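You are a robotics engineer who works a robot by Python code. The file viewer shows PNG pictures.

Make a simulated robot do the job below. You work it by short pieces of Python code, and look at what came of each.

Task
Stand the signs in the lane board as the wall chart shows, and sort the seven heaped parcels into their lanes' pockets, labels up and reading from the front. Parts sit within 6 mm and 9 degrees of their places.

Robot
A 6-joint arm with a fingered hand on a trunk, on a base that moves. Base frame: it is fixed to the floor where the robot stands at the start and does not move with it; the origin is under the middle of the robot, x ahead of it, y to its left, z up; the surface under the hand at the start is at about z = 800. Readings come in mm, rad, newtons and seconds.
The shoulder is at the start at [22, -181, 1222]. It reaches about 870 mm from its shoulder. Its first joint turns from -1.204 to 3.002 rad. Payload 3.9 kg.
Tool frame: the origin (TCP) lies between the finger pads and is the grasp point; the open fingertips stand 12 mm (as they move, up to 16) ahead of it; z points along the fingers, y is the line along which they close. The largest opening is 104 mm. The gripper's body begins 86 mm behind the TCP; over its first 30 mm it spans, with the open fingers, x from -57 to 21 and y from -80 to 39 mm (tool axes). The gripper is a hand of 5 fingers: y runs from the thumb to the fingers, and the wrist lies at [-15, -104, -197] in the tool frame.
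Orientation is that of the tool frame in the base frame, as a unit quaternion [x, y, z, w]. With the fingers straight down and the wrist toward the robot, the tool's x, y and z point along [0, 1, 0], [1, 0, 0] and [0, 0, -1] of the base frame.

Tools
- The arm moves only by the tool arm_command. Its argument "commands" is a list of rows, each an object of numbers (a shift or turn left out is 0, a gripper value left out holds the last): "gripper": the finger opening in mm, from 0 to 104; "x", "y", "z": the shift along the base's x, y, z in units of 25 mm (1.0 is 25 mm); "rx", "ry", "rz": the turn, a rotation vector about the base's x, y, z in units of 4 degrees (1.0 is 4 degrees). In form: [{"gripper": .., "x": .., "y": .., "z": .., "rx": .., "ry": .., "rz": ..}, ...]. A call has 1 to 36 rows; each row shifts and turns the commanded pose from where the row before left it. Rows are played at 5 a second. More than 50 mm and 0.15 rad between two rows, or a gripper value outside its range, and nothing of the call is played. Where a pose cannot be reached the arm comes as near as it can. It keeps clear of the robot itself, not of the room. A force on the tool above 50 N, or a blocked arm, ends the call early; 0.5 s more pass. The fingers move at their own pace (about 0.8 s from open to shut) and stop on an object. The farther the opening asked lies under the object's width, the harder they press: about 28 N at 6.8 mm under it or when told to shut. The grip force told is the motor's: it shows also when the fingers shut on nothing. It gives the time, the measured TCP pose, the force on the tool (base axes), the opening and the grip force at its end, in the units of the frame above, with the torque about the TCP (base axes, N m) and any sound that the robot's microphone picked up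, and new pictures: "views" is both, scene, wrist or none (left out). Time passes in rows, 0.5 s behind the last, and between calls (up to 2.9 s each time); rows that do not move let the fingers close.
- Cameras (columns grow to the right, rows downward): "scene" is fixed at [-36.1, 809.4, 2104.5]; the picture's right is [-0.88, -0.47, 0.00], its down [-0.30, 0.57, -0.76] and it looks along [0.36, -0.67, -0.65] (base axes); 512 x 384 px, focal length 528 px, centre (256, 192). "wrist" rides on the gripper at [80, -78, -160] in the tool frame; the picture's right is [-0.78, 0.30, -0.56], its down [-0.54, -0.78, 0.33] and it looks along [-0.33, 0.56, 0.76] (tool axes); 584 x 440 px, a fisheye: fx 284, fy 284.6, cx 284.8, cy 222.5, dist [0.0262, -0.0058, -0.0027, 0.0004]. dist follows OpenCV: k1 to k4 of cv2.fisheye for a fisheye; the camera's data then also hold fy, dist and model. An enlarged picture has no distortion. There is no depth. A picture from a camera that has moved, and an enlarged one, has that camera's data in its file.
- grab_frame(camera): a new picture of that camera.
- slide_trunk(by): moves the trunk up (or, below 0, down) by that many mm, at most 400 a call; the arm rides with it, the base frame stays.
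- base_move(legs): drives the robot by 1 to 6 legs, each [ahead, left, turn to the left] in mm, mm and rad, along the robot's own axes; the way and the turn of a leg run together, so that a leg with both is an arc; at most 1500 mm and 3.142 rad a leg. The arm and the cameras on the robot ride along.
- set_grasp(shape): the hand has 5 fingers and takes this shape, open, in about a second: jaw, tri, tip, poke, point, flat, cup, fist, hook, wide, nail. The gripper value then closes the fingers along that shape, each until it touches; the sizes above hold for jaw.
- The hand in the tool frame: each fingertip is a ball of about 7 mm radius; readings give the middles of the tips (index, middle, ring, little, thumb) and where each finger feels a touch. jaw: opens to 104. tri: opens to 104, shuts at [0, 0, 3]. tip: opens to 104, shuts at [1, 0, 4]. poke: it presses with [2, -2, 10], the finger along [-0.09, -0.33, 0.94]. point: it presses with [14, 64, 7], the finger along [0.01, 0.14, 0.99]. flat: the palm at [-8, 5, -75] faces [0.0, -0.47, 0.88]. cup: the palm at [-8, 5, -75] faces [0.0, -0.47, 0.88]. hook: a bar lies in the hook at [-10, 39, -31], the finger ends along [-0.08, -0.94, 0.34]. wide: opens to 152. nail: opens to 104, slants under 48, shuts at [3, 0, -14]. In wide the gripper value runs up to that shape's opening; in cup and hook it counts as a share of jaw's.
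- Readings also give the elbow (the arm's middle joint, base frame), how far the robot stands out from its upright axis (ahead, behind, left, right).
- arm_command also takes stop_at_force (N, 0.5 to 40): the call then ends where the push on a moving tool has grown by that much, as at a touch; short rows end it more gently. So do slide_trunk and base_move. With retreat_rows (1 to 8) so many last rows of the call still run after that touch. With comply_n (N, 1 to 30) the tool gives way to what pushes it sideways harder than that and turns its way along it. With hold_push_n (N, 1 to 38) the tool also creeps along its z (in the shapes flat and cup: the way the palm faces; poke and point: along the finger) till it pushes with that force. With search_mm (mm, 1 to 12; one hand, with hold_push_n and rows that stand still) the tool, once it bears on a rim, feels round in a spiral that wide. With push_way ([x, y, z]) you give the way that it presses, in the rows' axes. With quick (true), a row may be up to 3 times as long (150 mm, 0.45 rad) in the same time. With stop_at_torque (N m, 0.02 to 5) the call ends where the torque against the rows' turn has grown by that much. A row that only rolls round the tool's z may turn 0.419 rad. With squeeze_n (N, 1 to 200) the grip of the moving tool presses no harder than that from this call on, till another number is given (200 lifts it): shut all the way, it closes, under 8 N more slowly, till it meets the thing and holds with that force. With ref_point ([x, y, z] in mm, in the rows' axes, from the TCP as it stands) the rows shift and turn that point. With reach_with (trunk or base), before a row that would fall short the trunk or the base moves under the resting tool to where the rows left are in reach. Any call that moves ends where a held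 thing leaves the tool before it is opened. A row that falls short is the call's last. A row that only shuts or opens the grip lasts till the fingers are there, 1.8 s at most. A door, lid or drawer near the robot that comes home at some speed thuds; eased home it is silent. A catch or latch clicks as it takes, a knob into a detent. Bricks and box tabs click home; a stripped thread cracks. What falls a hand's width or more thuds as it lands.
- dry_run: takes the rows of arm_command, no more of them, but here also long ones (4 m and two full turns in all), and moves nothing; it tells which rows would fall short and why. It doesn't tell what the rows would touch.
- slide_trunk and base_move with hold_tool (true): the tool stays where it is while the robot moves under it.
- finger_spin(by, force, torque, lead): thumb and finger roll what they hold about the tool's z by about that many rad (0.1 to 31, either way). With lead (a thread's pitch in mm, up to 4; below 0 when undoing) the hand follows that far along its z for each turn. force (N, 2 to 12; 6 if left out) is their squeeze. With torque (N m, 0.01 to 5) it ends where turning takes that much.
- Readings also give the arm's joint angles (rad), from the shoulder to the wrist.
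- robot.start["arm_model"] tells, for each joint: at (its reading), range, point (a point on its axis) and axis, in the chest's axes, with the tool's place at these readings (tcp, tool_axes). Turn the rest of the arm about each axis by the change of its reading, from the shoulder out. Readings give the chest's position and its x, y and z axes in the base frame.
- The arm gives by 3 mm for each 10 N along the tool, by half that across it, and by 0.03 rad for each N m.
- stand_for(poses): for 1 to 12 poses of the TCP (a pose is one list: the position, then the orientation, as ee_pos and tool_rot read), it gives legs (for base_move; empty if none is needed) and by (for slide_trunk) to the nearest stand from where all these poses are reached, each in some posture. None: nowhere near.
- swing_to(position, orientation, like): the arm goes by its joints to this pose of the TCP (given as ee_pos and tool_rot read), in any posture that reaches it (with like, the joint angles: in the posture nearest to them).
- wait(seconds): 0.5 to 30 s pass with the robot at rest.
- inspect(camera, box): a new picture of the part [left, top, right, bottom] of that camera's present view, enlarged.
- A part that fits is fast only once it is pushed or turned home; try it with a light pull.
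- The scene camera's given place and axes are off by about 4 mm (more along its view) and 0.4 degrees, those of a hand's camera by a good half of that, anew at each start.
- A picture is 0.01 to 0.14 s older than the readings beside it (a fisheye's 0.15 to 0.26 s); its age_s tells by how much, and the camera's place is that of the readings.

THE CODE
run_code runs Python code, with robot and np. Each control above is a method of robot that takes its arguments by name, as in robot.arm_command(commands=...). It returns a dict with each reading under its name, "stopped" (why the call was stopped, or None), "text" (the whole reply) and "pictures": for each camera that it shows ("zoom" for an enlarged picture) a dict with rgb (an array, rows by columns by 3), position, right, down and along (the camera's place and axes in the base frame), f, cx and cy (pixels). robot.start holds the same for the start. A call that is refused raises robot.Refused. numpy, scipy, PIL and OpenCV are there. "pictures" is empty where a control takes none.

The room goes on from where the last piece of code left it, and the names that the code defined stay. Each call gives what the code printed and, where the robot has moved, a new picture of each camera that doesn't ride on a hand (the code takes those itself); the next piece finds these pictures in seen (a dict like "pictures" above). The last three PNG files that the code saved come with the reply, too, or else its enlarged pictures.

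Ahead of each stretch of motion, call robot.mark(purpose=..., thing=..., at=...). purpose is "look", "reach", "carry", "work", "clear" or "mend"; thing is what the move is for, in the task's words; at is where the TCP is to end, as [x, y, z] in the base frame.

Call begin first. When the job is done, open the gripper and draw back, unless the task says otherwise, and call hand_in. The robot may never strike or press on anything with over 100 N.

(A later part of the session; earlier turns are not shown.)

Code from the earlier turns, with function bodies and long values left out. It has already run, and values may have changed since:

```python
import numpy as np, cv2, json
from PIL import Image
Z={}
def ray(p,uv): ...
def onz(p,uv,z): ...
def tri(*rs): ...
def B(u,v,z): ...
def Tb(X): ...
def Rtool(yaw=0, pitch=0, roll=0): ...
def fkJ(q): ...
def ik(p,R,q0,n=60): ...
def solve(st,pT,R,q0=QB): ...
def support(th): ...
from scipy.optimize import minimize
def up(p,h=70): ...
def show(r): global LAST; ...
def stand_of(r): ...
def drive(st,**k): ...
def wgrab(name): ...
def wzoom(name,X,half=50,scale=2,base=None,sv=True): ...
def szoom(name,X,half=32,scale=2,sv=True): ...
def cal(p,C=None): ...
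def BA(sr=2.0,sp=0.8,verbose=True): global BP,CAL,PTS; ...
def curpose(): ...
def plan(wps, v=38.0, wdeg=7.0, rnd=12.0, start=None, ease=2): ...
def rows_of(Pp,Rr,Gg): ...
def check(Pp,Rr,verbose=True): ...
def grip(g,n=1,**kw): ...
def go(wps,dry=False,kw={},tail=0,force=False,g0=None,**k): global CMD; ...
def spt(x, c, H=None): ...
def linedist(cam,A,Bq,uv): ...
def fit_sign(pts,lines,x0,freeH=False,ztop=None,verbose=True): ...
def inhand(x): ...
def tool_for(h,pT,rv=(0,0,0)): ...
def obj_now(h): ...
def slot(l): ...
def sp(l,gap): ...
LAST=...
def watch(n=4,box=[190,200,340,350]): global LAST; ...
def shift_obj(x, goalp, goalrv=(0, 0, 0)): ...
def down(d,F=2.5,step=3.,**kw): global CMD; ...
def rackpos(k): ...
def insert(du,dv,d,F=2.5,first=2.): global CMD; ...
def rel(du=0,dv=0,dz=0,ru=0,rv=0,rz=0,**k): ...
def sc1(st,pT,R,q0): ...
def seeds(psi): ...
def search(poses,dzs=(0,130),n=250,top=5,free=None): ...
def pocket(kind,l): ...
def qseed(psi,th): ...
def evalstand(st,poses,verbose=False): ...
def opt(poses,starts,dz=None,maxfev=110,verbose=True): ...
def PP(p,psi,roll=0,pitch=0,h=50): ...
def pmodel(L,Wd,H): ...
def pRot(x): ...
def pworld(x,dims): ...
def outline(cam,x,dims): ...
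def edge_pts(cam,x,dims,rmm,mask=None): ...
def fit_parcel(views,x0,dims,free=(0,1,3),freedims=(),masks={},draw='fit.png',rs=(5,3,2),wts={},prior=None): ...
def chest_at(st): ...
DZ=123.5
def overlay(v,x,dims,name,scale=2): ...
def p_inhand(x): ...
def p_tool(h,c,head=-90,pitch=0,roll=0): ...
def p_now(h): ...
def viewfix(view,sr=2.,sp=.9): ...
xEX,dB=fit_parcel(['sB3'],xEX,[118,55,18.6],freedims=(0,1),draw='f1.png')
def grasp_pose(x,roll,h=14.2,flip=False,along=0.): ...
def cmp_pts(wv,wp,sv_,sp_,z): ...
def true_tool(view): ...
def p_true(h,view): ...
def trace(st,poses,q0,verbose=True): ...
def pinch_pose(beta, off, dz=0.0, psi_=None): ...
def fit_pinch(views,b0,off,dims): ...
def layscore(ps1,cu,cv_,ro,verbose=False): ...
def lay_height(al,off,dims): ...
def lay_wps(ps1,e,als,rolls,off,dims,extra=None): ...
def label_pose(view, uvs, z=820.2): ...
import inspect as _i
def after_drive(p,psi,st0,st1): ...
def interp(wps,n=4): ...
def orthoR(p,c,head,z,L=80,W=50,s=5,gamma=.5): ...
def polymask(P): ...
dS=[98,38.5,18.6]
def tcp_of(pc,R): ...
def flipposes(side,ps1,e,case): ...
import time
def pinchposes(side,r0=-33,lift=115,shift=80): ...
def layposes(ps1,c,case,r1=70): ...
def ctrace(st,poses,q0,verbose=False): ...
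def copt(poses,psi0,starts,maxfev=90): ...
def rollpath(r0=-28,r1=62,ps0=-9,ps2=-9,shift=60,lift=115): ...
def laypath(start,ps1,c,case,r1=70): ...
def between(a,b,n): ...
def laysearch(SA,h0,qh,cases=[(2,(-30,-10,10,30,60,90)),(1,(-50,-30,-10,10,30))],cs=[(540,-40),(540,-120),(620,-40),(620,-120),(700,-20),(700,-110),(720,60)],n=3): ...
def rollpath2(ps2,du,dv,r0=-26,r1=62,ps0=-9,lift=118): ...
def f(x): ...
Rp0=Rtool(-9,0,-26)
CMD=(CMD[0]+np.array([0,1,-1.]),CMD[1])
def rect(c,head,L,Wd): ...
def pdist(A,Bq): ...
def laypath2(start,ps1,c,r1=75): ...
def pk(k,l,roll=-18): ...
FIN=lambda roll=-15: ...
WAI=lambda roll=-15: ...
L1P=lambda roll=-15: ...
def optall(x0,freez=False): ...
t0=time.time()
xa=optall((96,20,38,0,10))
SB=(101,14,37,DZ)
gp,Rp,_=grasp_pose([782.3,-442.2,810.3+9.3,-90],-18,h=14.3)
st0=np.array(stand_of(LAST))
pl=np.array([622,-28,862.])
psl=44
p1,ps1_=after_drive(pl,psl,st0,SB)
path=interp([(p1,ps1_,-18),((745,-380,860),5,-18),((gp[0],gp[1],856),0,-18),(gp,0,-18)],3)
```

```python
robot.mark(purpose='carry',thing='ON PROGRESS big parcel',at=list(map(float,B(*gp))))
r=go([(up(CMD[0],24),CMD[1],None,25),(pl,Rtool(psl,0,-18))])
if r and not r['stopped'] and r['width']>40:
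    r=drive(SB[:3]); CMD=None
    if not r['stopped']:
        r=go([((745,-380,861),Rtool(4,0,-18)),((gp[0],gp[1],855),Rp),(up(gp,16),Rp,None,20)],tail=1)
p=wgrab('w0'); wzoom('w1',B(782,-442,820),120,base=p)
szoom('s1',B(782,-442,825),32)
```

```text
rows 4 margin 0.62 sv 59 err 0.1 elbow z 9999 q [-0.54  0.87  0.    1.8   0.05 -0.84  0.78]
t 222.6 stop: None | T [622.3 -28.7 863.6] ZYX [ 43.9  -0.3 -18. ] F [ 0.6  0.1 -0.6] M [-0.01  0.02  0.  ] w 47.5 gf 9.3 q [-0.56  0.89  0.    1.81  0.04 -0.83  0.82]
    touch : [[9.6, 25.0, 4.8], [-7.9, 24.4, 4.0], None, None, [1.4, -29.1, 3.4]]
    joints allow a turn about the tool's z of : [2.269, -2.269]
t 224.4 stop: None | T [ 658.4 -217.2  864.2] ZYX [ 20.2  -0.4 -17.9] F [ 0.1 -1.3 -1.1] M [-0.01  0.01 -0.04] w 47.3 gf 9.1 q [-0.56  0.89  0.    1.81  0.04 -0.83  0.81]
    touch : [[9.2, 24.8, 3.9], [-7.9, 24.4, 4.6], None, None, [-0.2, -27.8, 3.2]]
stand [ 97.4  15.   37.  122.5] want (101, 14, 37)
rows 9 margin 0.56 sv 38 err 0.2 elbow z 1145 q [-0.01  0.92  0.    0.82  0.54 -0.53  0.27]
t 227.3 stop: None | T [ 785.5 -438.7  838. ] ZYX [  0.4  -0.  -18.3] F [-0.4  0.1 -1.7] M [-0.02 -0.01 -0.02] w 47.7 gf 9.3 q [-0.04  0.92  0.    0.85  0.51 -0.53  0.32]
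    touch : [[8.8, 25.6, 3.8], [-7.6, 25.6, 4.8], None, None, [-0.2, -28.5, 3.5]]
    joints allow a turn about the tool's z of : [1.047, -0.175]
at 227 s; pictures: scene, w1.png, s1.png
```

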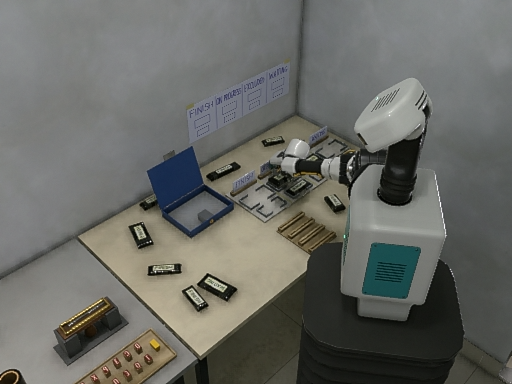

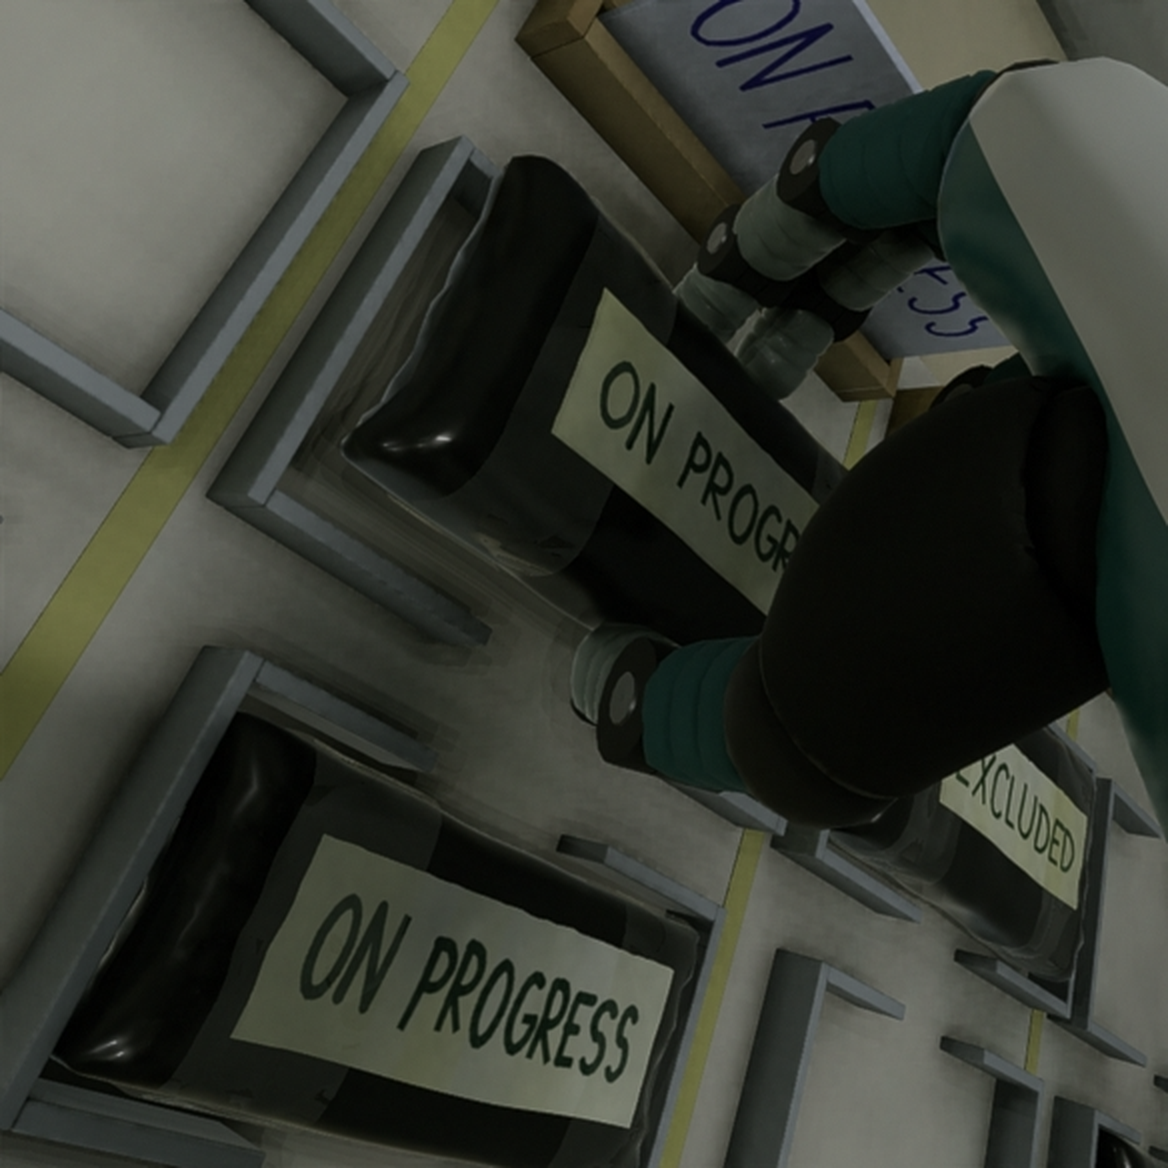

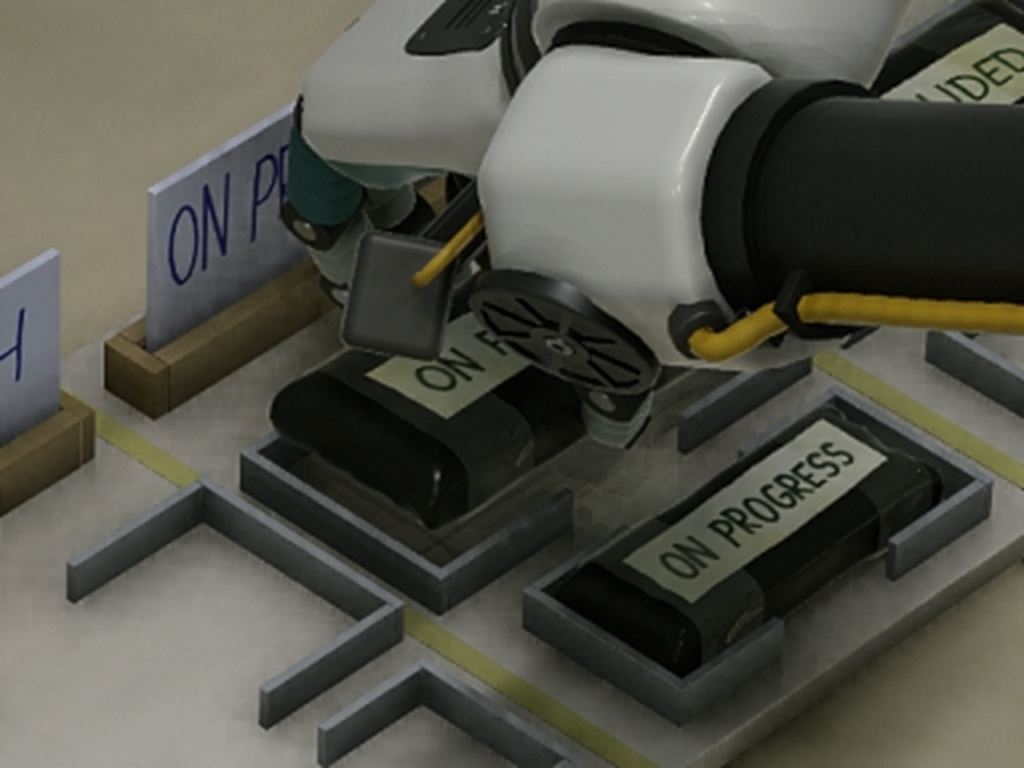

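```python
def both(pairs):
    for nm,a,b,z in pairs:
        X,e=tri(ray(cal(Z['s1']),np.array(a)/2),ray(cal(Z['w1']),np.array(b)/2))
        print(nm,Tb(X).round(1),np.round(e,1),'| scene',Tb(onz(cal(Z['s1']),np.array(a)/2,z)).round(1),'wrist',Tb(onz(cal(Z['w1']),np.array(b)/2,z)).round(1))
both([('lab top',(365,373),(606,288),845),('lab bot',(445,418),(552,431),845),('pk near',(440,579),(262,506),820.8),('pk far',(239,453),(467,135),820.8),('end far',(270,412),(512,160),836.5),('end near',(434,518),(342,447),836.5)])
print([Tb(onz(cal(Z['w1']),np.array(uv)/2,845)).round(1) for uv in [(606,288),(818,505),(552,431),(766,612)]])
print('pocket corners should be',782.3-33.5,782.3+33.5,-442.2+66)
```

```text
lab top [ 796.5 -399.1  843.5] [0.3 0.3] | scene [ 795.5 -397.6  845. ] wrist [ 795.  -398.1  845. ]
lab bot [ 771.4 -400.4  843.7] [0.3 0.3] | scene [ 770.3 -398.9  845. ] wrist [ 770.6 -399.7  845. ]
pk near [ 748.5 -377.6  821.2] [1.6 1.6] | scene [ 749.6 -376.4  820.8] wrist [ 747.7 -379.2  820.8]
pk far [ 818.  -378.6  817.8] [0.4 0.4] | scene [ 815.9 -376.   820.8] wrist [ 815.3 -377.2  820.8]
end far [ 807.6 -378.7  835.9] [0.9 0.9] | scene [ 808.3 -378.5  836.5] wrist [ 806.  -378.3  836.5]
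end near [ 754.5 -378.   835.5] [0.6 0.6] | scene [ 753.4 -377.7  836.5] wrist [ 754.5 -377.   836.5]
[array([ 795. , -398.1,  845. ]), array([ 793.8, -462. ,  845. ]), array([ 770.6, -399.7,  845. ]), array([ 770.3, -456.2,  845. ])]
pocket corners should be 748.8 815.8 -376.2
at 227 s; pictures: none, as the robot has not moved
```

```python
rows=[rel(du=0.4,dv=-4.4,dz=-1),rel(dz=-4),rel(dz=-5),rel(dz=-4),rel(dz=-2),rel(dz=-1.5)]
r=show(robot.arm_command(commands=rows,stop_at_force=2.5)); CMD=None
p=wgrab('w0'); wzoom('w1',B(782,-442,820),120,base=p)
szoom('s1',B(782,-442,825),32)
```

```text
t 229.2 stop: stopped in row 6: the force on the tool changed by as much as was asked; the commanded pose now lies on the row's line, as far along as the tool got | T [ 786.5 -443.3  822.8] ZYX [  0.4  -0.  -18.3] F [-0.2 -0.1  0.3] M [-0.01  0.03  0.01] w 47.6 gf 8.6 q [ 0.05  0.89  0.    0.74  0.53 -0.49  0.21]
    touch : [[9.2, 25.1, 3.0], [-8.2, 24.7, 3.6], None, None, [-0.1, -28.9, 3.2]]
    joints allow a turn about the tool's z of : [0.873, 0.0]
    stopped in row 6 : the force on the tool changed by as much as was asked; the commanded pose now lies on the row's line, as far along as the tool got
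at 229 s; pictures: scene, w1.png, s1.png
```

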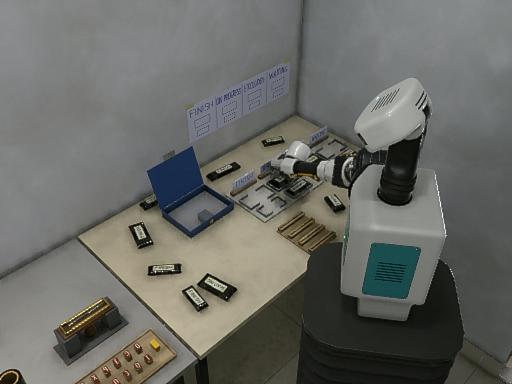

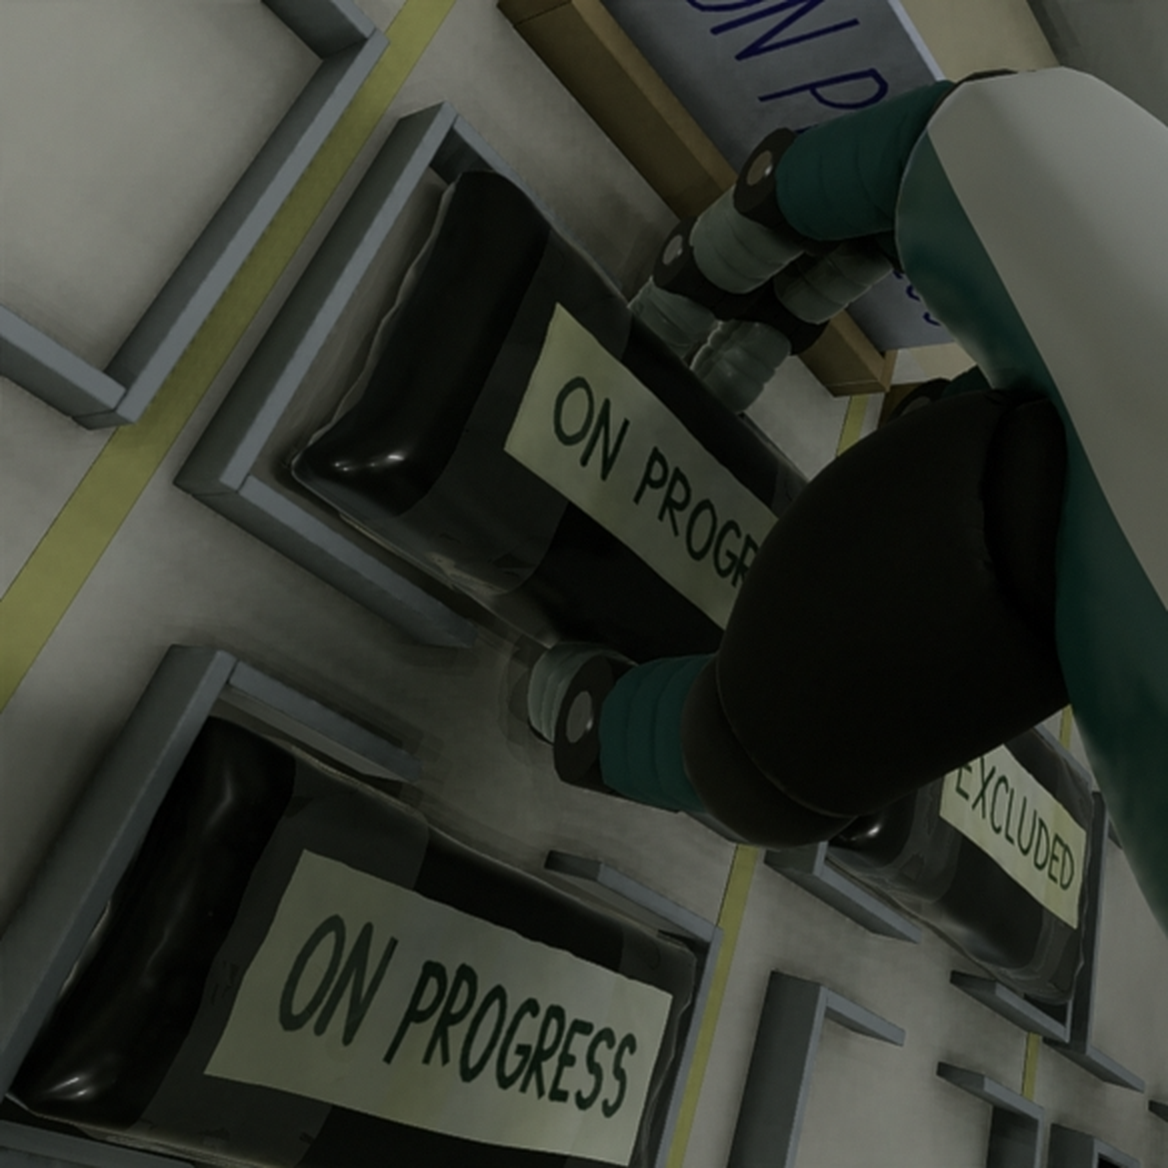

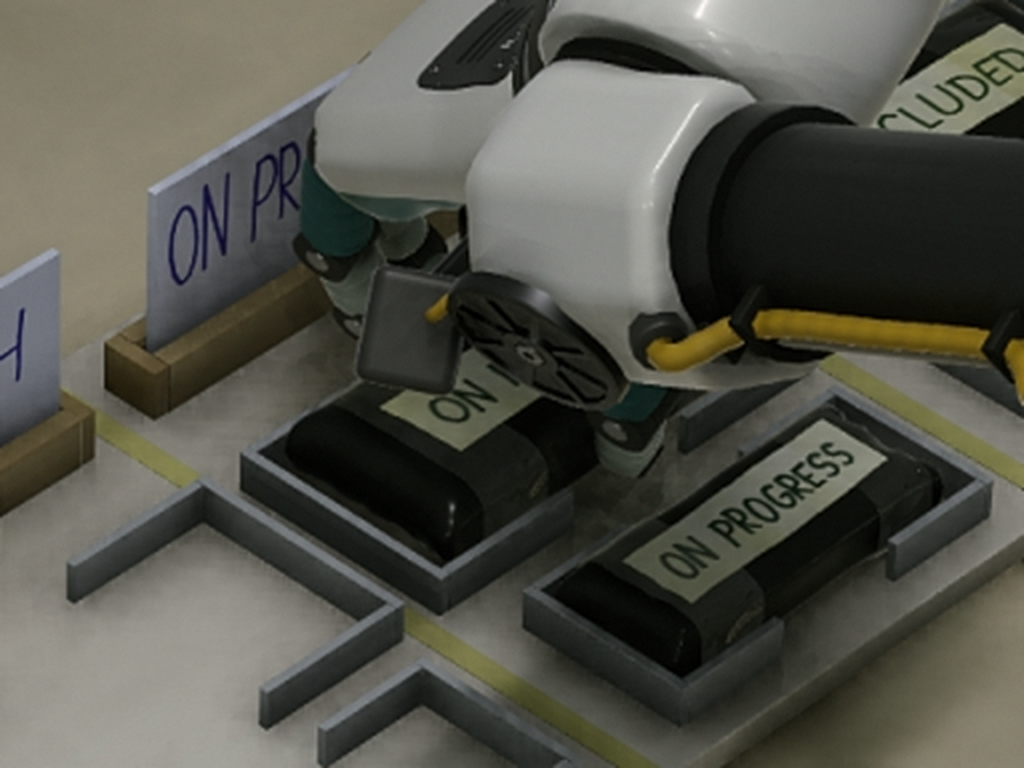

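```python
both([('lab top',(380,408),(558,303),829.2),('lab bot',(460,450),(504,449),829.2),('pk near',(440,579),(235,490),820.8),('pk far',(239,453),(449,102),820.8)])
szoom('hA',B(570,135,812),36,scale=2)
xF,dF=fit_parcel(['hA'],[577,170,810.6,174,0,0],dS,freedims=(0,1),draw='fit.png')
xW,dW=fit_parcel(['hA'],[565.6,94.7,810.6,12.3,0,0],dB,freedims=(0,1),draw='fit2.png')
```

```text
lab top [ 799.2 -406.9  827. ] [0.3 0.3] | scene [ 797.1 -405.   829.2] wrist [ 797.9 -405.3  829.2]
lab bot [ 773.3 -407.9  828.3] [0.1 0.1] | scene [ 772.6 -407.2  829.2] wrist [ 772.9 -407.2  829.2]
pk near [ 751.  -379.1  818.5] [0.8 0.8] | scene [ 749.6 -376.4  820.8] wrist [ 749.8 -378.6  820.8]
pk far [ 817.3 -377.1  819.8] [0.4 0.4] | scene [ 815.9 -376.   820.8] wrist [ 816.9 -376.7  820.8]
parcel [578.4 170.3 810.6 171.9   0.    0. ] dims [97.7 34.  18.6] n {'hA': 111} mad 0.24
parcel [565.8  93.3 810.6  12.4   0.    0. ] dims [118.   52.2  18.6] n {'hA': 117} mad 0.17
at 229 s; pictures: hA.png, fit.png, fit2.png
```

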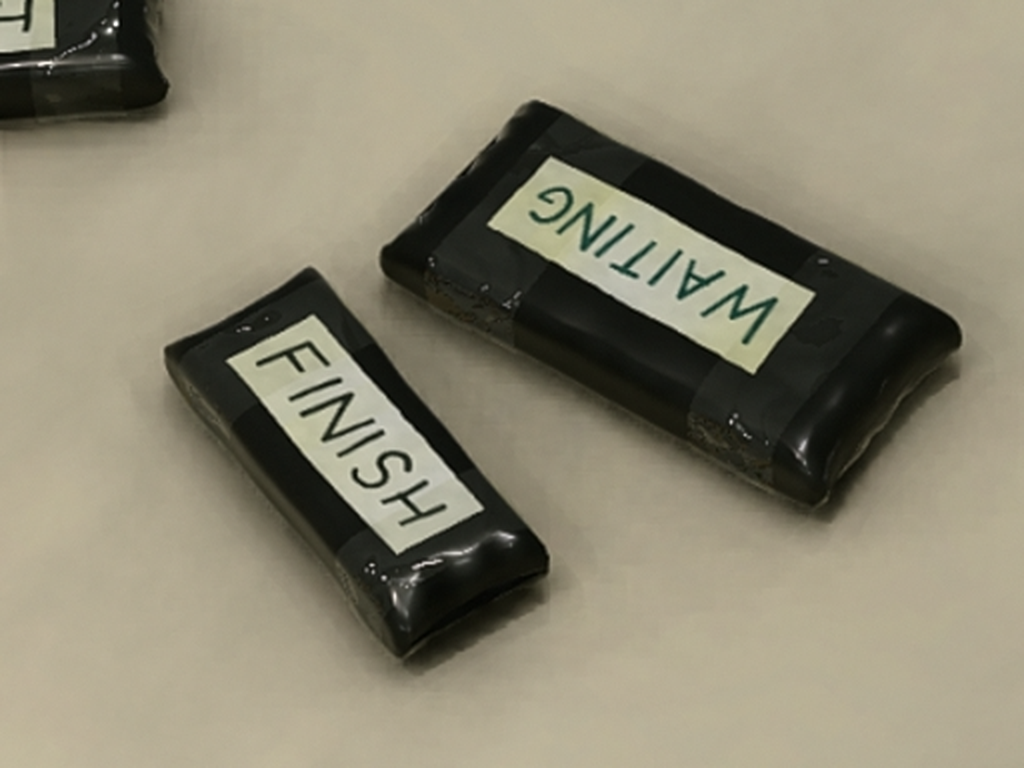

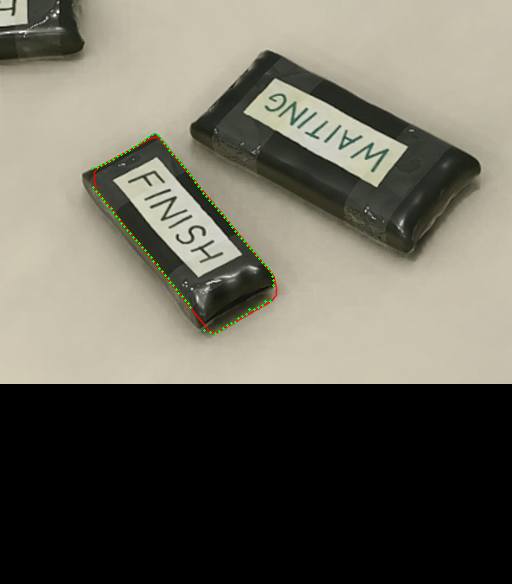

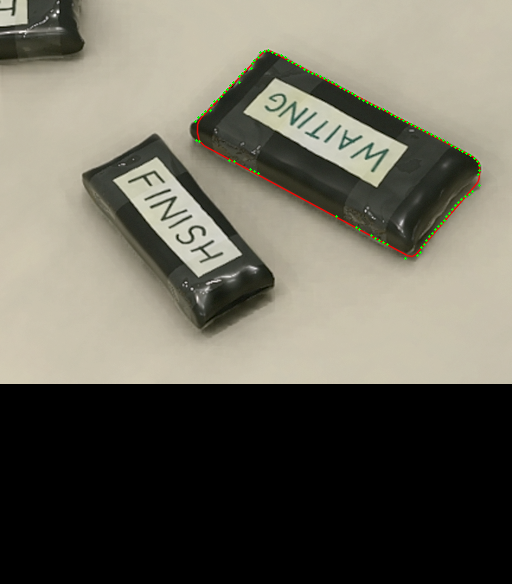

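```python
both([('end far',(286,447),(462,172),820.5),('end near',(449,553),(292,468),820.5)])
cF,hF=label_pose('hA',[(313,314),(226,361),(484,508),(397,554)])
cF2,hF2=label_pose('hA',[(309,266),(164,351),(549,566),(402,655)],z=811.5)
cW,hW=label_pose('hA',[(754,375),(815,294),(487,226),(550,156)])
cW2,hW2=label_pose('hA',[(818,503),(962,338),(380,258),(531,100)],z=811.5)
```

```text
end far [ 806.7 -382.8  824. ] [0.1 0.1] | scene [ 809.9 -386.   820.5] wrist [ 809.3 -384.6  820.5]
end near [ 756.  -385.2  819.6] [0.8 0.8] | scene [ 754.9 -385.1  820.5] wrist [ 756.2 -384.   820.5]
hA label centre [580.7 171.1 820.2] heading 173.9 len 66.4
hA label centre [581.6 171.2 811.5] heading 171.2 len 100.2
hA label centre [571.7  94.7 820.2] heading 11.9 len 72.8
hA label centre [566.9  93.6 811.5] heading 11.2 len 120.1
at 229 s; pictures: none, as the robot has not moved
```

```python
st=stand_of(LAST); p0,R0=curpose(); q0=np.array(LAST['joint angles'])
xF=np.array([581,171.2,810.6,172.3,0,0]); 
for ro in (0,-4,4):
    gF,RgF,psF=grasp_pose(xF,ro,h=14.3); print(ro,gF,psF)
    path=interp([(p0,0,-18),(up(p0,32),0,-18),((720,-330,866),-12,-16),((630,-40,866),-55,-6),((gF[0]+3,gF[1]-25,852),-92,ro),(up(gF,26),psF,ro),(gF,psF,ro),(up(gF,24),psF,ro),((610,60,860),-70,ro),((690,-180,862),-20,ro),((707,-297,852),0,ro),((707,-297,825),0,ro)],2)
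    ss,_=ctrace((*st[:3],DZ),path,q0,ro==0); print(np.round(ss,1))
```

```text
0 [581.35 169.94 815.6 ] -97.69999999999999
[ 787. -443.  823.] s -4.4 [ 0.73  0.69  0.   -0.22 -0.67 -0.35  0.87] e 23 sv 13 clr 258 elb [ 495. -174. 1178.] wr [ 704. -301.  991.]
[ 787. -443.  839.] s -1.3 [ 0.64  0.71  0.   -0.03 -0.58 -0.47  0.83] e 0 sv 8 clr 256 elb [ 484. -191. 1166.] wr [ 717. -312. 1006.]
[ 787. -443.  855.] s -2.8 [ 0.82  0.75  0.   -0.31 -0.9  -0.36  1.04] e 0 sv 13 clr 281 elb [ 509. -183. 1205.] wr [ 717. -312. 1022.]
[ 753. -387.  860.] s -6.7 [ 1.13  0.76  0.   -0.77 -1.58 -0.43  1.67] e 0 sv 25 clr 315 elb [ 536. -166. 1274.] wr [ 697. -252. 1030.]
[ 720. -330.  866.] s -8.6 [ 1.29  0.71  0.   -1.   -1.66 -0.58  1.85] e 0 sv 36 clr 305 elb [ 544. -143. 1307.] wr [ 676. -193. 1037.]
[ 675. -185.  866.] s -8.8 [ 1.37  0.38  0.   -1.03 -1.06 -0.85  1.89] e 0 sv 49 clr 267 elb [ 534.  -36. 1317.] wr [ 673.  -51. 1045.]
[630. -40. 866.] s -7.2 [ 1.36  0.1   0.   -0.83 -0.57 -1.16  2.06] e 0 sv 60 clr 243 elb [ 497.   48. 1310.] wr [ 662.   80. 1052.]
[607.  52. 859.] s -4.3 [ 1.25 -0.02  0.   -0.48 -0.3  -1.46  2.26] e 0 sv 47 clr 229 elb [ 470.   77. 1274.] wr [ 666.  157. 1048.]
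[584. 145. 852.] s -2.3 [ 1.02 -0.11  0.    0.1  -0.11 -1.83  2.57] e 15 sv 5 clr 166 elb [ 429.   85. 1202.] wr [ 660.  224. 1047.]
[583. 157. 847.] s -3.1 [ 1.02 -0.12  0.    0.1  -0.07 -1.84  2.63] e 23 sv 6 clr 165 elb [ 428.   87. 1202.] wr [ 657.  226. 1046.]
[581. 170. 842.] s -3.9 [ 1.02 -0.12  0.    0.1  -0.04 -1.84  2.68] e 31 sv 7 clr 165 elb [ 427.   88. 1203.] wr [ 655.  228. 1044.]
[581. 170. 829.] s -4.5 [ 1.   -0.12  0.    0.1  -0.04 -1.82  2.69] e 37 sv 7 clr 161 elb [ 426.   86. 1197.] wr [ 651.  224. 1035.]
[581. 170. 816.] s -5.1 [ 0.99 -0.12  0.    0.1  -0.04 -1.8   2.69] e 43 sv 7 clr 157 elb [ 424.   84. 1192.] wr [ 648.  220. 1025.]
[581. 170. 828.] s -4.5 [ 1.   -0.12  0.    0.1  -0.04 -1.82  2.69] e 37 sv 7 clr 161 elb [ 426.   86. 1197.] wr [ 651.  224. 1034.]
[581. 170. 840.] s -4.0 [ 1.02 -0.12  0.    0.1  -0.04 -1.83  2.69] e 32 sv 7 clr 165 elb [ 427.   88. 1202.] wr [ 654.  228. 1043.]
[596. 115. 850.] s -1.5 [ 1.08 -0.09  0.   -0.07 -0.2  -1.71  2.44] e 0 sv 18 clr 183 elb [ 441.   84. 1219.] wr [ 662.  209. 1042.]
[610.  60. 860.] s -5.0 [ 1.29 -0.04  0.   -0.56 -0.36 -1.38  2.29] e 0 sv 51 clr 231 elb [ 466.   86. 1284.] wr [ 652.  167. 1052.]
[650. -60. 861.] s -8.9 [ 1.41  0.15  0.   -1.03 -0.83 -0.9   2.17] e 0 sv 56 clr 243 elb [ 506.   36. 1326.] wr [ 643.   55. 1053.]
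[ 690. -180.  862.] s -10.9 [ 1.45  0.53  0.   -1.27 -1.75 -0.59  2.35] e 0 sv 41 clr 281 elb [ 545.  -83. 1345.] wr [ 635.  -79. 1054.]
[ 698. -238.  857.] s -10.8 [ 1.43  0.74  0.   -1.26 -2.22 -0.5   2.48] e 0 sv 44 clr 305 elb [ 546. -151. 1344.] wr [ 627. -148. 1049.]
[ 707. -297.  852.] s -9.9 [ 1.38  0.92  0.   -1.16 -2.71 -0.38  2.66] e 0 sv 40 clr 331 elb [ 535. -209. 1340.] wr [ 621. -221. 1044.]
[ 707. -297.  838.] s -9.5 [ 1.32  0.89  0.   -1.11 -2.72 -0.35  2.72] e 0 sv 38 clr 326 elb [ 537. -201. 1326.] wr [ 621. -221. 1030.]
[ 707. -297.  825.] s -9.1 [ 1.26  0.86  0.   -1.06 -2.72 -0.33  2.78] e 0 sv 36 clr 321 elb [ 537. -193. 1312.] wr [ 621. -221. 1017.]
[ -4.4  -1.3  -2.8  -6.7  -8.6  -8.8  -7.2  -4.3  -2.3  -3.1  -3.9  -4.5  -5.1  -4.5  -4.   -1.5  -5.   -8.9 -10.9 -10.8  -9.9  -9.5  -9.1]
-4 [581.57 169.84 815.6 ] -97.69999999999999
[-4.4 -1.3 -2.8 -6.7 -8.6 -8.8 -7.2 -3.7 -1.8 -2.6 -3.3 -3.9 -4.5 -3.9 -3.4 -2.  -0.2  1.   3.4  3.6  3.3  3.5  3.6]
4 [581.13 170.04 815.6 ] -97.69999999999999
[-4.4 -1.3 -2.8 -6.7 -8.6 -8.8 -7.2 -4.8 -1.1 -2.3 -3.2 -3.8 -4.4 -3.8 -3.3  0.3 -0.1  1.4  3.9  3.5  2.9  3.2  3.5]
at 229 s; pictures: none, as the robot has not moved
```

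```python
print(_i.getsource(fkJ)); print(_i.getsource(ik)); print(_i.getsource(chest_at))
import builtins
names=set()
for f_ in [v for v in list(globals().values()) if callable(v) and hasattr(v,'__code__') and v.__code__.co_filename.startswith('code')]:
    def walk(c):
        names.update(c.co_names)
        for k in c.co_consts:
            if hasattr(k,'co_names'): walk(k)
    walk(f_.__code__)
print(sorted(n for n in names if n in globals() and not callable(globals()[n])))
```

```text
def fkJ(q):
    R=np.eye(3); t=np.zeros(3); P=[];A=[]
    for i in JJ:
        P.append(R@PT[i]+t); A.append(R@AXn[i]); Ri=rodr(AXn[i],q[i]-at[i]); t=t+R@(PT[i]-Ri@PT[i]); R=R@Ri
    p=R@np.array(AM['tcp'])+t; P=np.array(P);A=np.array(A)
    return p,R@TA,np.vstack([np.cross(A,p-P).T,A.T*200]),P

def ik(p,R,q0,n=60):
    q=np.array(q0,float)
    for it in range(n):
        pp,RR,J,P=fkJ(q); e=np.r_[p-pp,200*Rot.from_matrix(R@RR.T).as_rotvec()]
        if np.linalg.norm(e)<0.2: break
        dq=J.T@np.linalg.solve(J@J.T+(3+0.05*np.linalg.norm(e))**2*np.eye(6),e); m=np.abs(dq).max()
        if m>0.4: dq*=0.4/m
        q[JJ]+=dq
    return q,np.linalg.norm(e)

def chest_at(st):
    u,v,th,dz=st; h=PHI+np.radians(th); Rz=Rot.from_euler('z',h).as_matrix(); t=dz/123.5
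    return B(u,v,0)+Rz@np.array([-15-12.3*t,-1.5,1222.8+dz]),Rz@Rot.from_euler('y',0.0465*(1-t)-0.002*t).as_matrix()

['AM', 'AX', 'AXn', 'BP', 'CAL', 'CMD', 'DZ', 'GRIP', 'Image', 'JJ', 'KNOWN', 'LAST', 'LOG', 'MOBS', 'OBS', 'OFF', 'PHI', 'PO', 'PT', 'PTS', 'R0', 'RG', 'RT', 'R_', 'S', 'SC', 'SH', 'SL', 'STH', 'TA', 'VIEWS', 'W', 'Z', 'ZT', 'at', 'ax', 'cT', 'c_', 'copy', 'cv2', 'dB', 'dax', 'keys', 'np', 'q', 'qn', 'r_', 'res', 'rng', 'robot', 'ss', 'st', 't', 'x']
at 229 s; pictures: none, as the robot has not moved
```

```python
R0=np.array([[0,1,0],[1,0,0],[0,0,-1.]]).T
print(np.abs(Rtool(0,0,-18)-Rp).max(), np.abs(Rtool(-9,0,-26)-Rp0).max())
pc0,Rc0=curpose()
for ro in (0,-4,4):
    gF,RgF,psF=grasp_pose(xF,ro,h=14.3); print(ro,gF,psF)
    path=interp([(pc0,0,-18),(up(pc0,32),0,-18),((720,-330,866),-12,-16),((630,-40,866),-55,-6),((gF[0]+3,gF[1]-25,852),-92,ro),(up(gF,26),psF,ro),(gF,psF,ro),(up(gF,24),psF,ro),((610,60,860),-70,ro),((690,-180,862),-20,ro),((707,-297,852),0,ro),((707,-297,825),0,ro)],2)
    ss,_=ctrace((*st[:3],DZ),path,q0,ro==0); print(np.round(ss,1))
```

```text
0.0 0.0
0 [580.57 170.25 815.6 ] -97.69999999999999
[ 787. -443.  823.] s 0.6 [ 0.16  0.86  0.    0.61  0.58 -0.46  0.08] e 0 sv 27 clr 272 elb [ 417. -284. 1140.] wr [ 682. -396. 1015.]
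[ 787. -443.  839.] s 1.0 [ 0.05  0.9   0.    0.75  0.57 -0.51  0.19] e 0 sv 34 clr 281 elb [ 404. -305. 1145.] wr [ 682. -396. 1031.]
[ 787. -443.  855.] s 1.2 [-0.03  0.95  0.    0.85  0.58 -0.55  0.27] e 0 sv 38 clr 290 elb [ 397. -321. 1154.] wr [ 682. -397. 1047.]
[ 753. -387.  860.] s 2.1 [-0.29  0.98  0.    1.22  0.33 -0.73  0.81] e 0 sv 56 clr 297 elb [ 362. -355. 1162.] wr [ 654. -333. 1053.]
[ 720. -330.  866.] s 2.4 [-0.37  0.95  0.    1.47  0.21 -0.96  1.07] e 0 sv 62 clr 292 elb [ 345. -362. 1159.] wr [ 626. -269. 1060.]
[ 675. -185.  866.] s 3.6 [-0.06  0.51  0.    1.61 -0.15 -1.5   1.22] e 0 sv 88 clr 184 elb [ 323. -245. 1059.] wr [ 600. -108. 1062.]
[630. -40. 866.] s -0.3 [ 0.18  0.08  0.    1.48 -0.57 -1.74  1.48] e 0 sv 110 clr 48 elb [ 302.  -89. 1029.] wr [ 575.   49. 1064.]
[607.  53. 859.] s -2.6 [ 0.36 -0.12  0.    1.2  -0.7  -1.85  1.87] e 0 sv 101 clr 13 elb [ 308.   -4. 1052.] wr [ 573.  151. 1057.]
[584. 145. 852.] s -0.3 [ 0.6  -0.25  0.    0.79 -0.63 -1.9   2.39] e 0 sv 65 clr 48 elb [ 331.   66. 1100.] wr [ 572.  250. 1049.]
[582. 158. 847.] s 0.6 [ 0.66 -0.25  0.    0.68 -0.59 -1.88  2.48] e 0 sv 54 clr 62 elb [ 342.   76. 1113.] wr [ 576.  263. 1044.]
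[581. 170. 842.] s 0.9 [ 0.74 -0.26  0.    0.53 -0.53 -1.84  2.58] e 0 sv 41 clr 78 elb [ 354.   88. 1131.] wr [ 580.  276. 1039.]
[581. 170. 829.] s 0.5 [ 0.77 -0.25  0.    0.43 -0.52 -1.78  2.62] e 0 sv 31 clr 87 elb [ 361.   91. 1139.] wr [ 580.  276. 1026.]
[581. 170. 816.] s -0.1 [ 0.83 -0.25  0.    0.27 -0.49 -1.69  2.67] e 0 sv 16 clr 102 elb [ 372.   97. 1153.] wr [ 580.  276. 1013.]
[581. 170. 828.] s 0.5 [ 0.77 -0.25  0.    0.42 -0.51 -1.78  2.62] e 0 sv 30 clr 88 elb [ 362.   91. 1139.] wr [ 580.  276. 1025.]
[581. 170. 840.] s 0.9 [ 0.74 -0.26  0.    0.52 -0.53 -1.83  2.59] e 0 sv 39 clr 79 elb [ 355.   88. 1132.] wr [ 580.  276. 1037.]
[595. 115. 850.] s -1.6 [ 0.5  -0.21  0.    0.95 -0.7  -1.86  2.18] e 0 sv 79 clr 28 elb [ 319.   43. 1079.] wr [ 569.  217. 1047.]
[610.  60. 860.] s -3.3 [ 0.33 -0.14  0.    1.24 -0.75 -1.78  1.84] e 0 sv 103 clr 2 elb [ 297.   -4. 1048.] wr [ 560.  153. 1057.]
[650. -60. 861.] s 1.7 [ 0.07  0.17  0.    1.58 -0.47 -1.56  1.41] e 0 sv 104 clr 77 elb [ 292. -135. 1025.] wr [ 565.    3. 1058.]
[ 690. -180.  862.] s 3.4 [-0.24  0.67  0.    1.69  0.05 -1.16  1.24] e 0 sv 83 clr 227 elb [ 314. -306. 1089.] wr [ 587. -158. 1059.]
[ 698. -238.  857.] s 2.5 [-0.43  0.91  0.    1.63  0.23 -0.85  1.24] e 0 sv 65 clr 283 elb [ 326. -365. 1151.] wr [ 593. -235. 1054.]
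[ 707. -297.  852.] s 1.3 [-0.59  1.08  0.    1.5   0.39 -0.5   1.14] e 0 sv 40 clr 321 elb [ 341. -392. 1201.] wr [ 602. -312. 1049.]
[ 707. -297.  838.] s 1.5 [-0.52  1.01  0.    1.46  0.4  -0.52  1.04] e 0 sv 45 clr 306 elb [ 334. -383. 1181.] wr [ 602. -312. 1036.]
[ 707. -297.  825.] s 1.6 [-0.47  0.95  0.    1.42  0.41 -0.52  0.96] e 0 sv 47 clr 293 elb [ 330. -373. 1163.] wr [ 602. -312. 1022.]
[ 0.6  1.   1.2  2.1  2.4  3.6 -0.3 -2.6 -0.3  0.6  0.9  0.5 -0.1  0.5  0.9 -1.6 -3.3  1.7  3.4  2.5  1.3  1.5  1.6]
-4 [580.82 170.22 815.6 ] -97.69999999999999
[  0.6   1.    1.2   2.1   2.4   3.6  -0.3  -2.2   0.6   1.    0.5  -0.1  -1.7  -1.4  -2.   -6.4  -9.3 -12.3 -11.5  -9.9 -13.6 -13.3 -13. ]
4 [580.32 170.28 815.6 ] -97.69999999999999
[ 0.6  1.   1.2  2.1  2.4  3.6 -0.3 -3.  -1.1 -0.2  0.9  0.8  0.4  0.8  0.9 -2.5 -3.5  1.9  3.3  2.2  0.9  1.2  1.3]
at 229 s; pictures: none, as the robot has not moved
```

```python
szoom('L1',B(922,130,815),22,scale=2)
szoom('WB',B(567,94,815),26,scale=2)
szoom('L2',B(735,170,815),24,scale=2)
```

```text
at 229 s; pictures: L1.png, WB.png, L2.png
```

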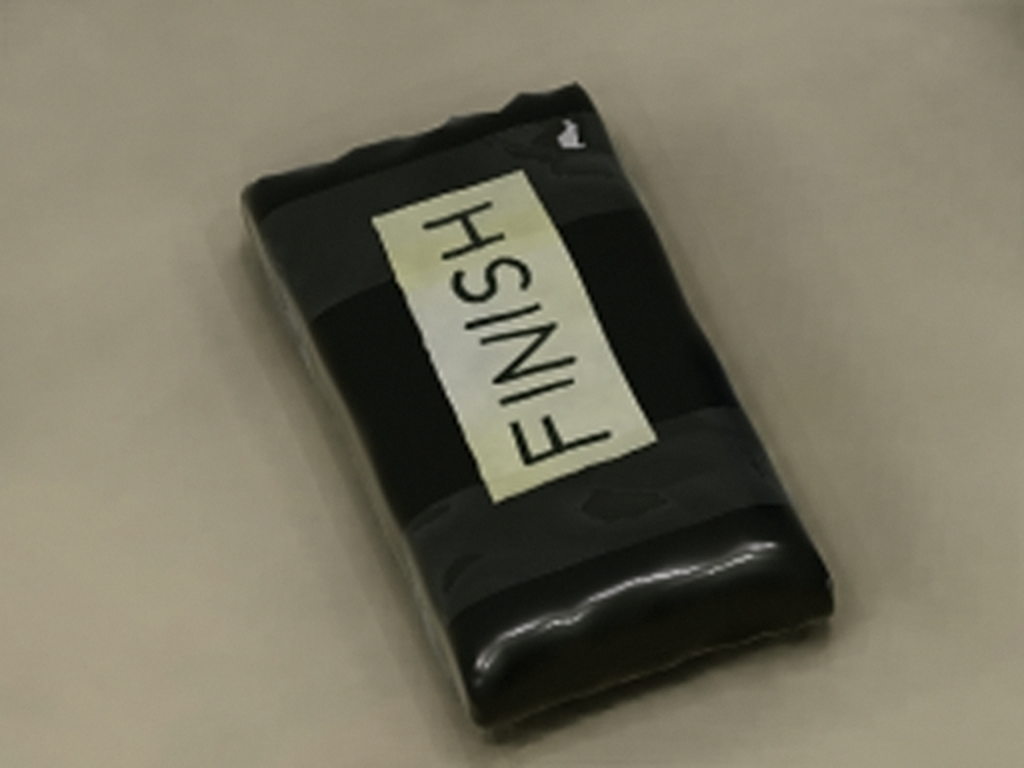

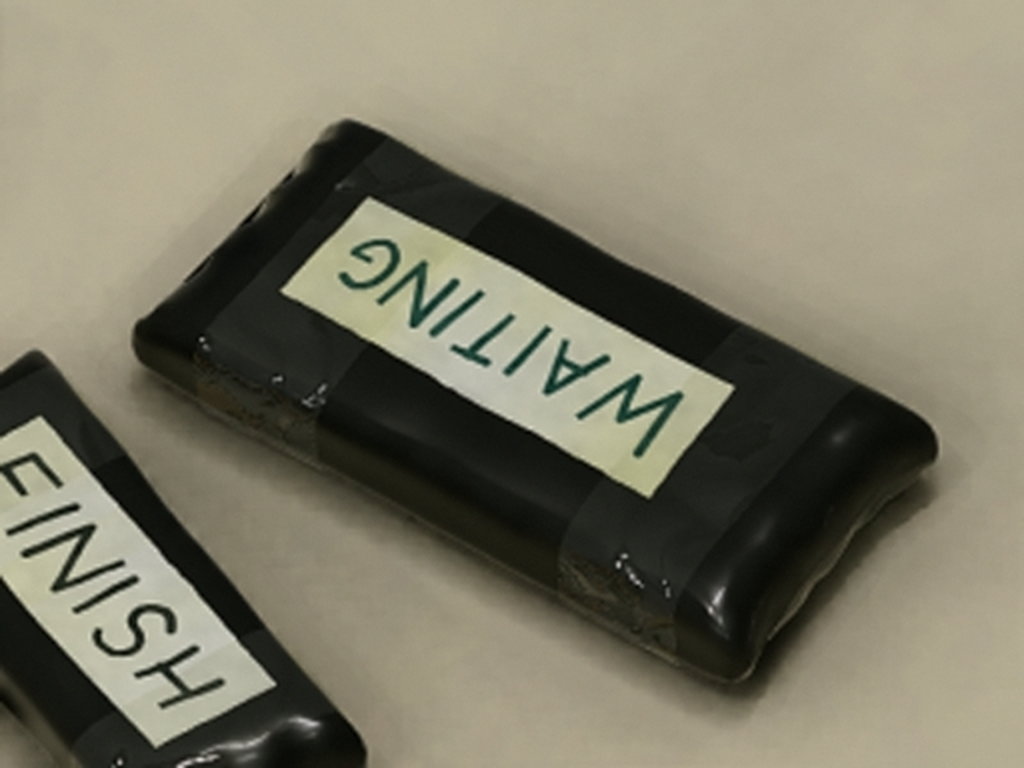

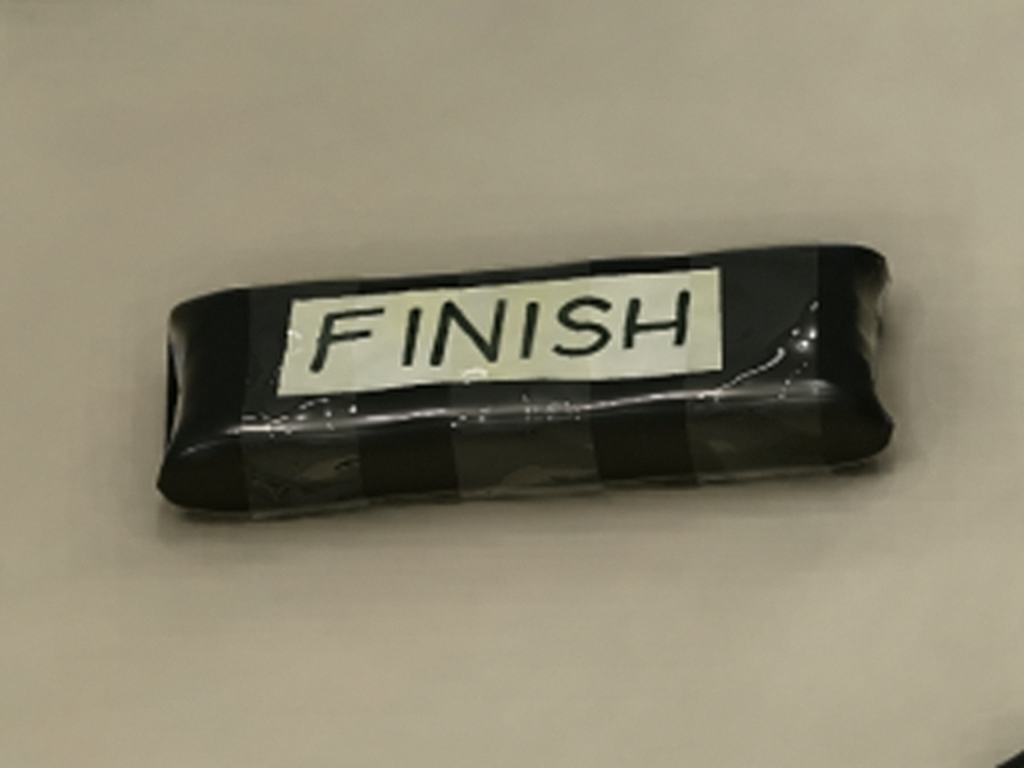

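```python
cL1,hL1=label_pose('L1',[(495,503),(658,441),(371,216),(523,169)])
cL1b,hL1b=label_pose('L1',[(478,722),(834,605),(241,190),(579,84)],z=811.5)
cWb,hWb=label_pose('WB',[(652,498),(736,388),(280,291),(368,196)])
cWb2,hWb2=label_pose('WB',[(745,678),(939,450),(131,340),(343,119)],z=811.5)
ims=[orthoR(cal(Z['L1']),cL1,hL1,820.2),orthoR(cal(Z['WB']),cWb,hWb,820.2)]
for nm,c in [('L4',(985,-305)),('L5',(985,-595)),('L6',(555,-475)),('L7',(565,-625)),('L3',(1035,0))]:
    szoom(nm,B(c[0],c[1],812),22,sv=False)
Image.fromarray(np.vstack(ims)).save('cmp.png')
g_=lambda n:(255*(np.asarray(Z[n]['rgb'])/255.)**.6).astype(np.uint8)[:376,:500]
Image.fromarray(np.vstack([np.hstack([g_('L4'),g_('L5'),g_('L3')]),np.hstack([g_('L6'),g_('L7'),g_('L1')])])).save('cmp2.png')
```

```text
L1 label centre [929.1 128.6 820.2] heading -18.3 len 65.7
L1 label centre [924.1 130.  811.5] heading -18.1 len 123.2
WB label centre [571.7  94.4 820.2] heading 11.9 len 73.1
WB label centre [566.5  93.6 811.5] heading 11.3 len 120.5
at 229 s; pictures: cmp.png, cmp2.png
```

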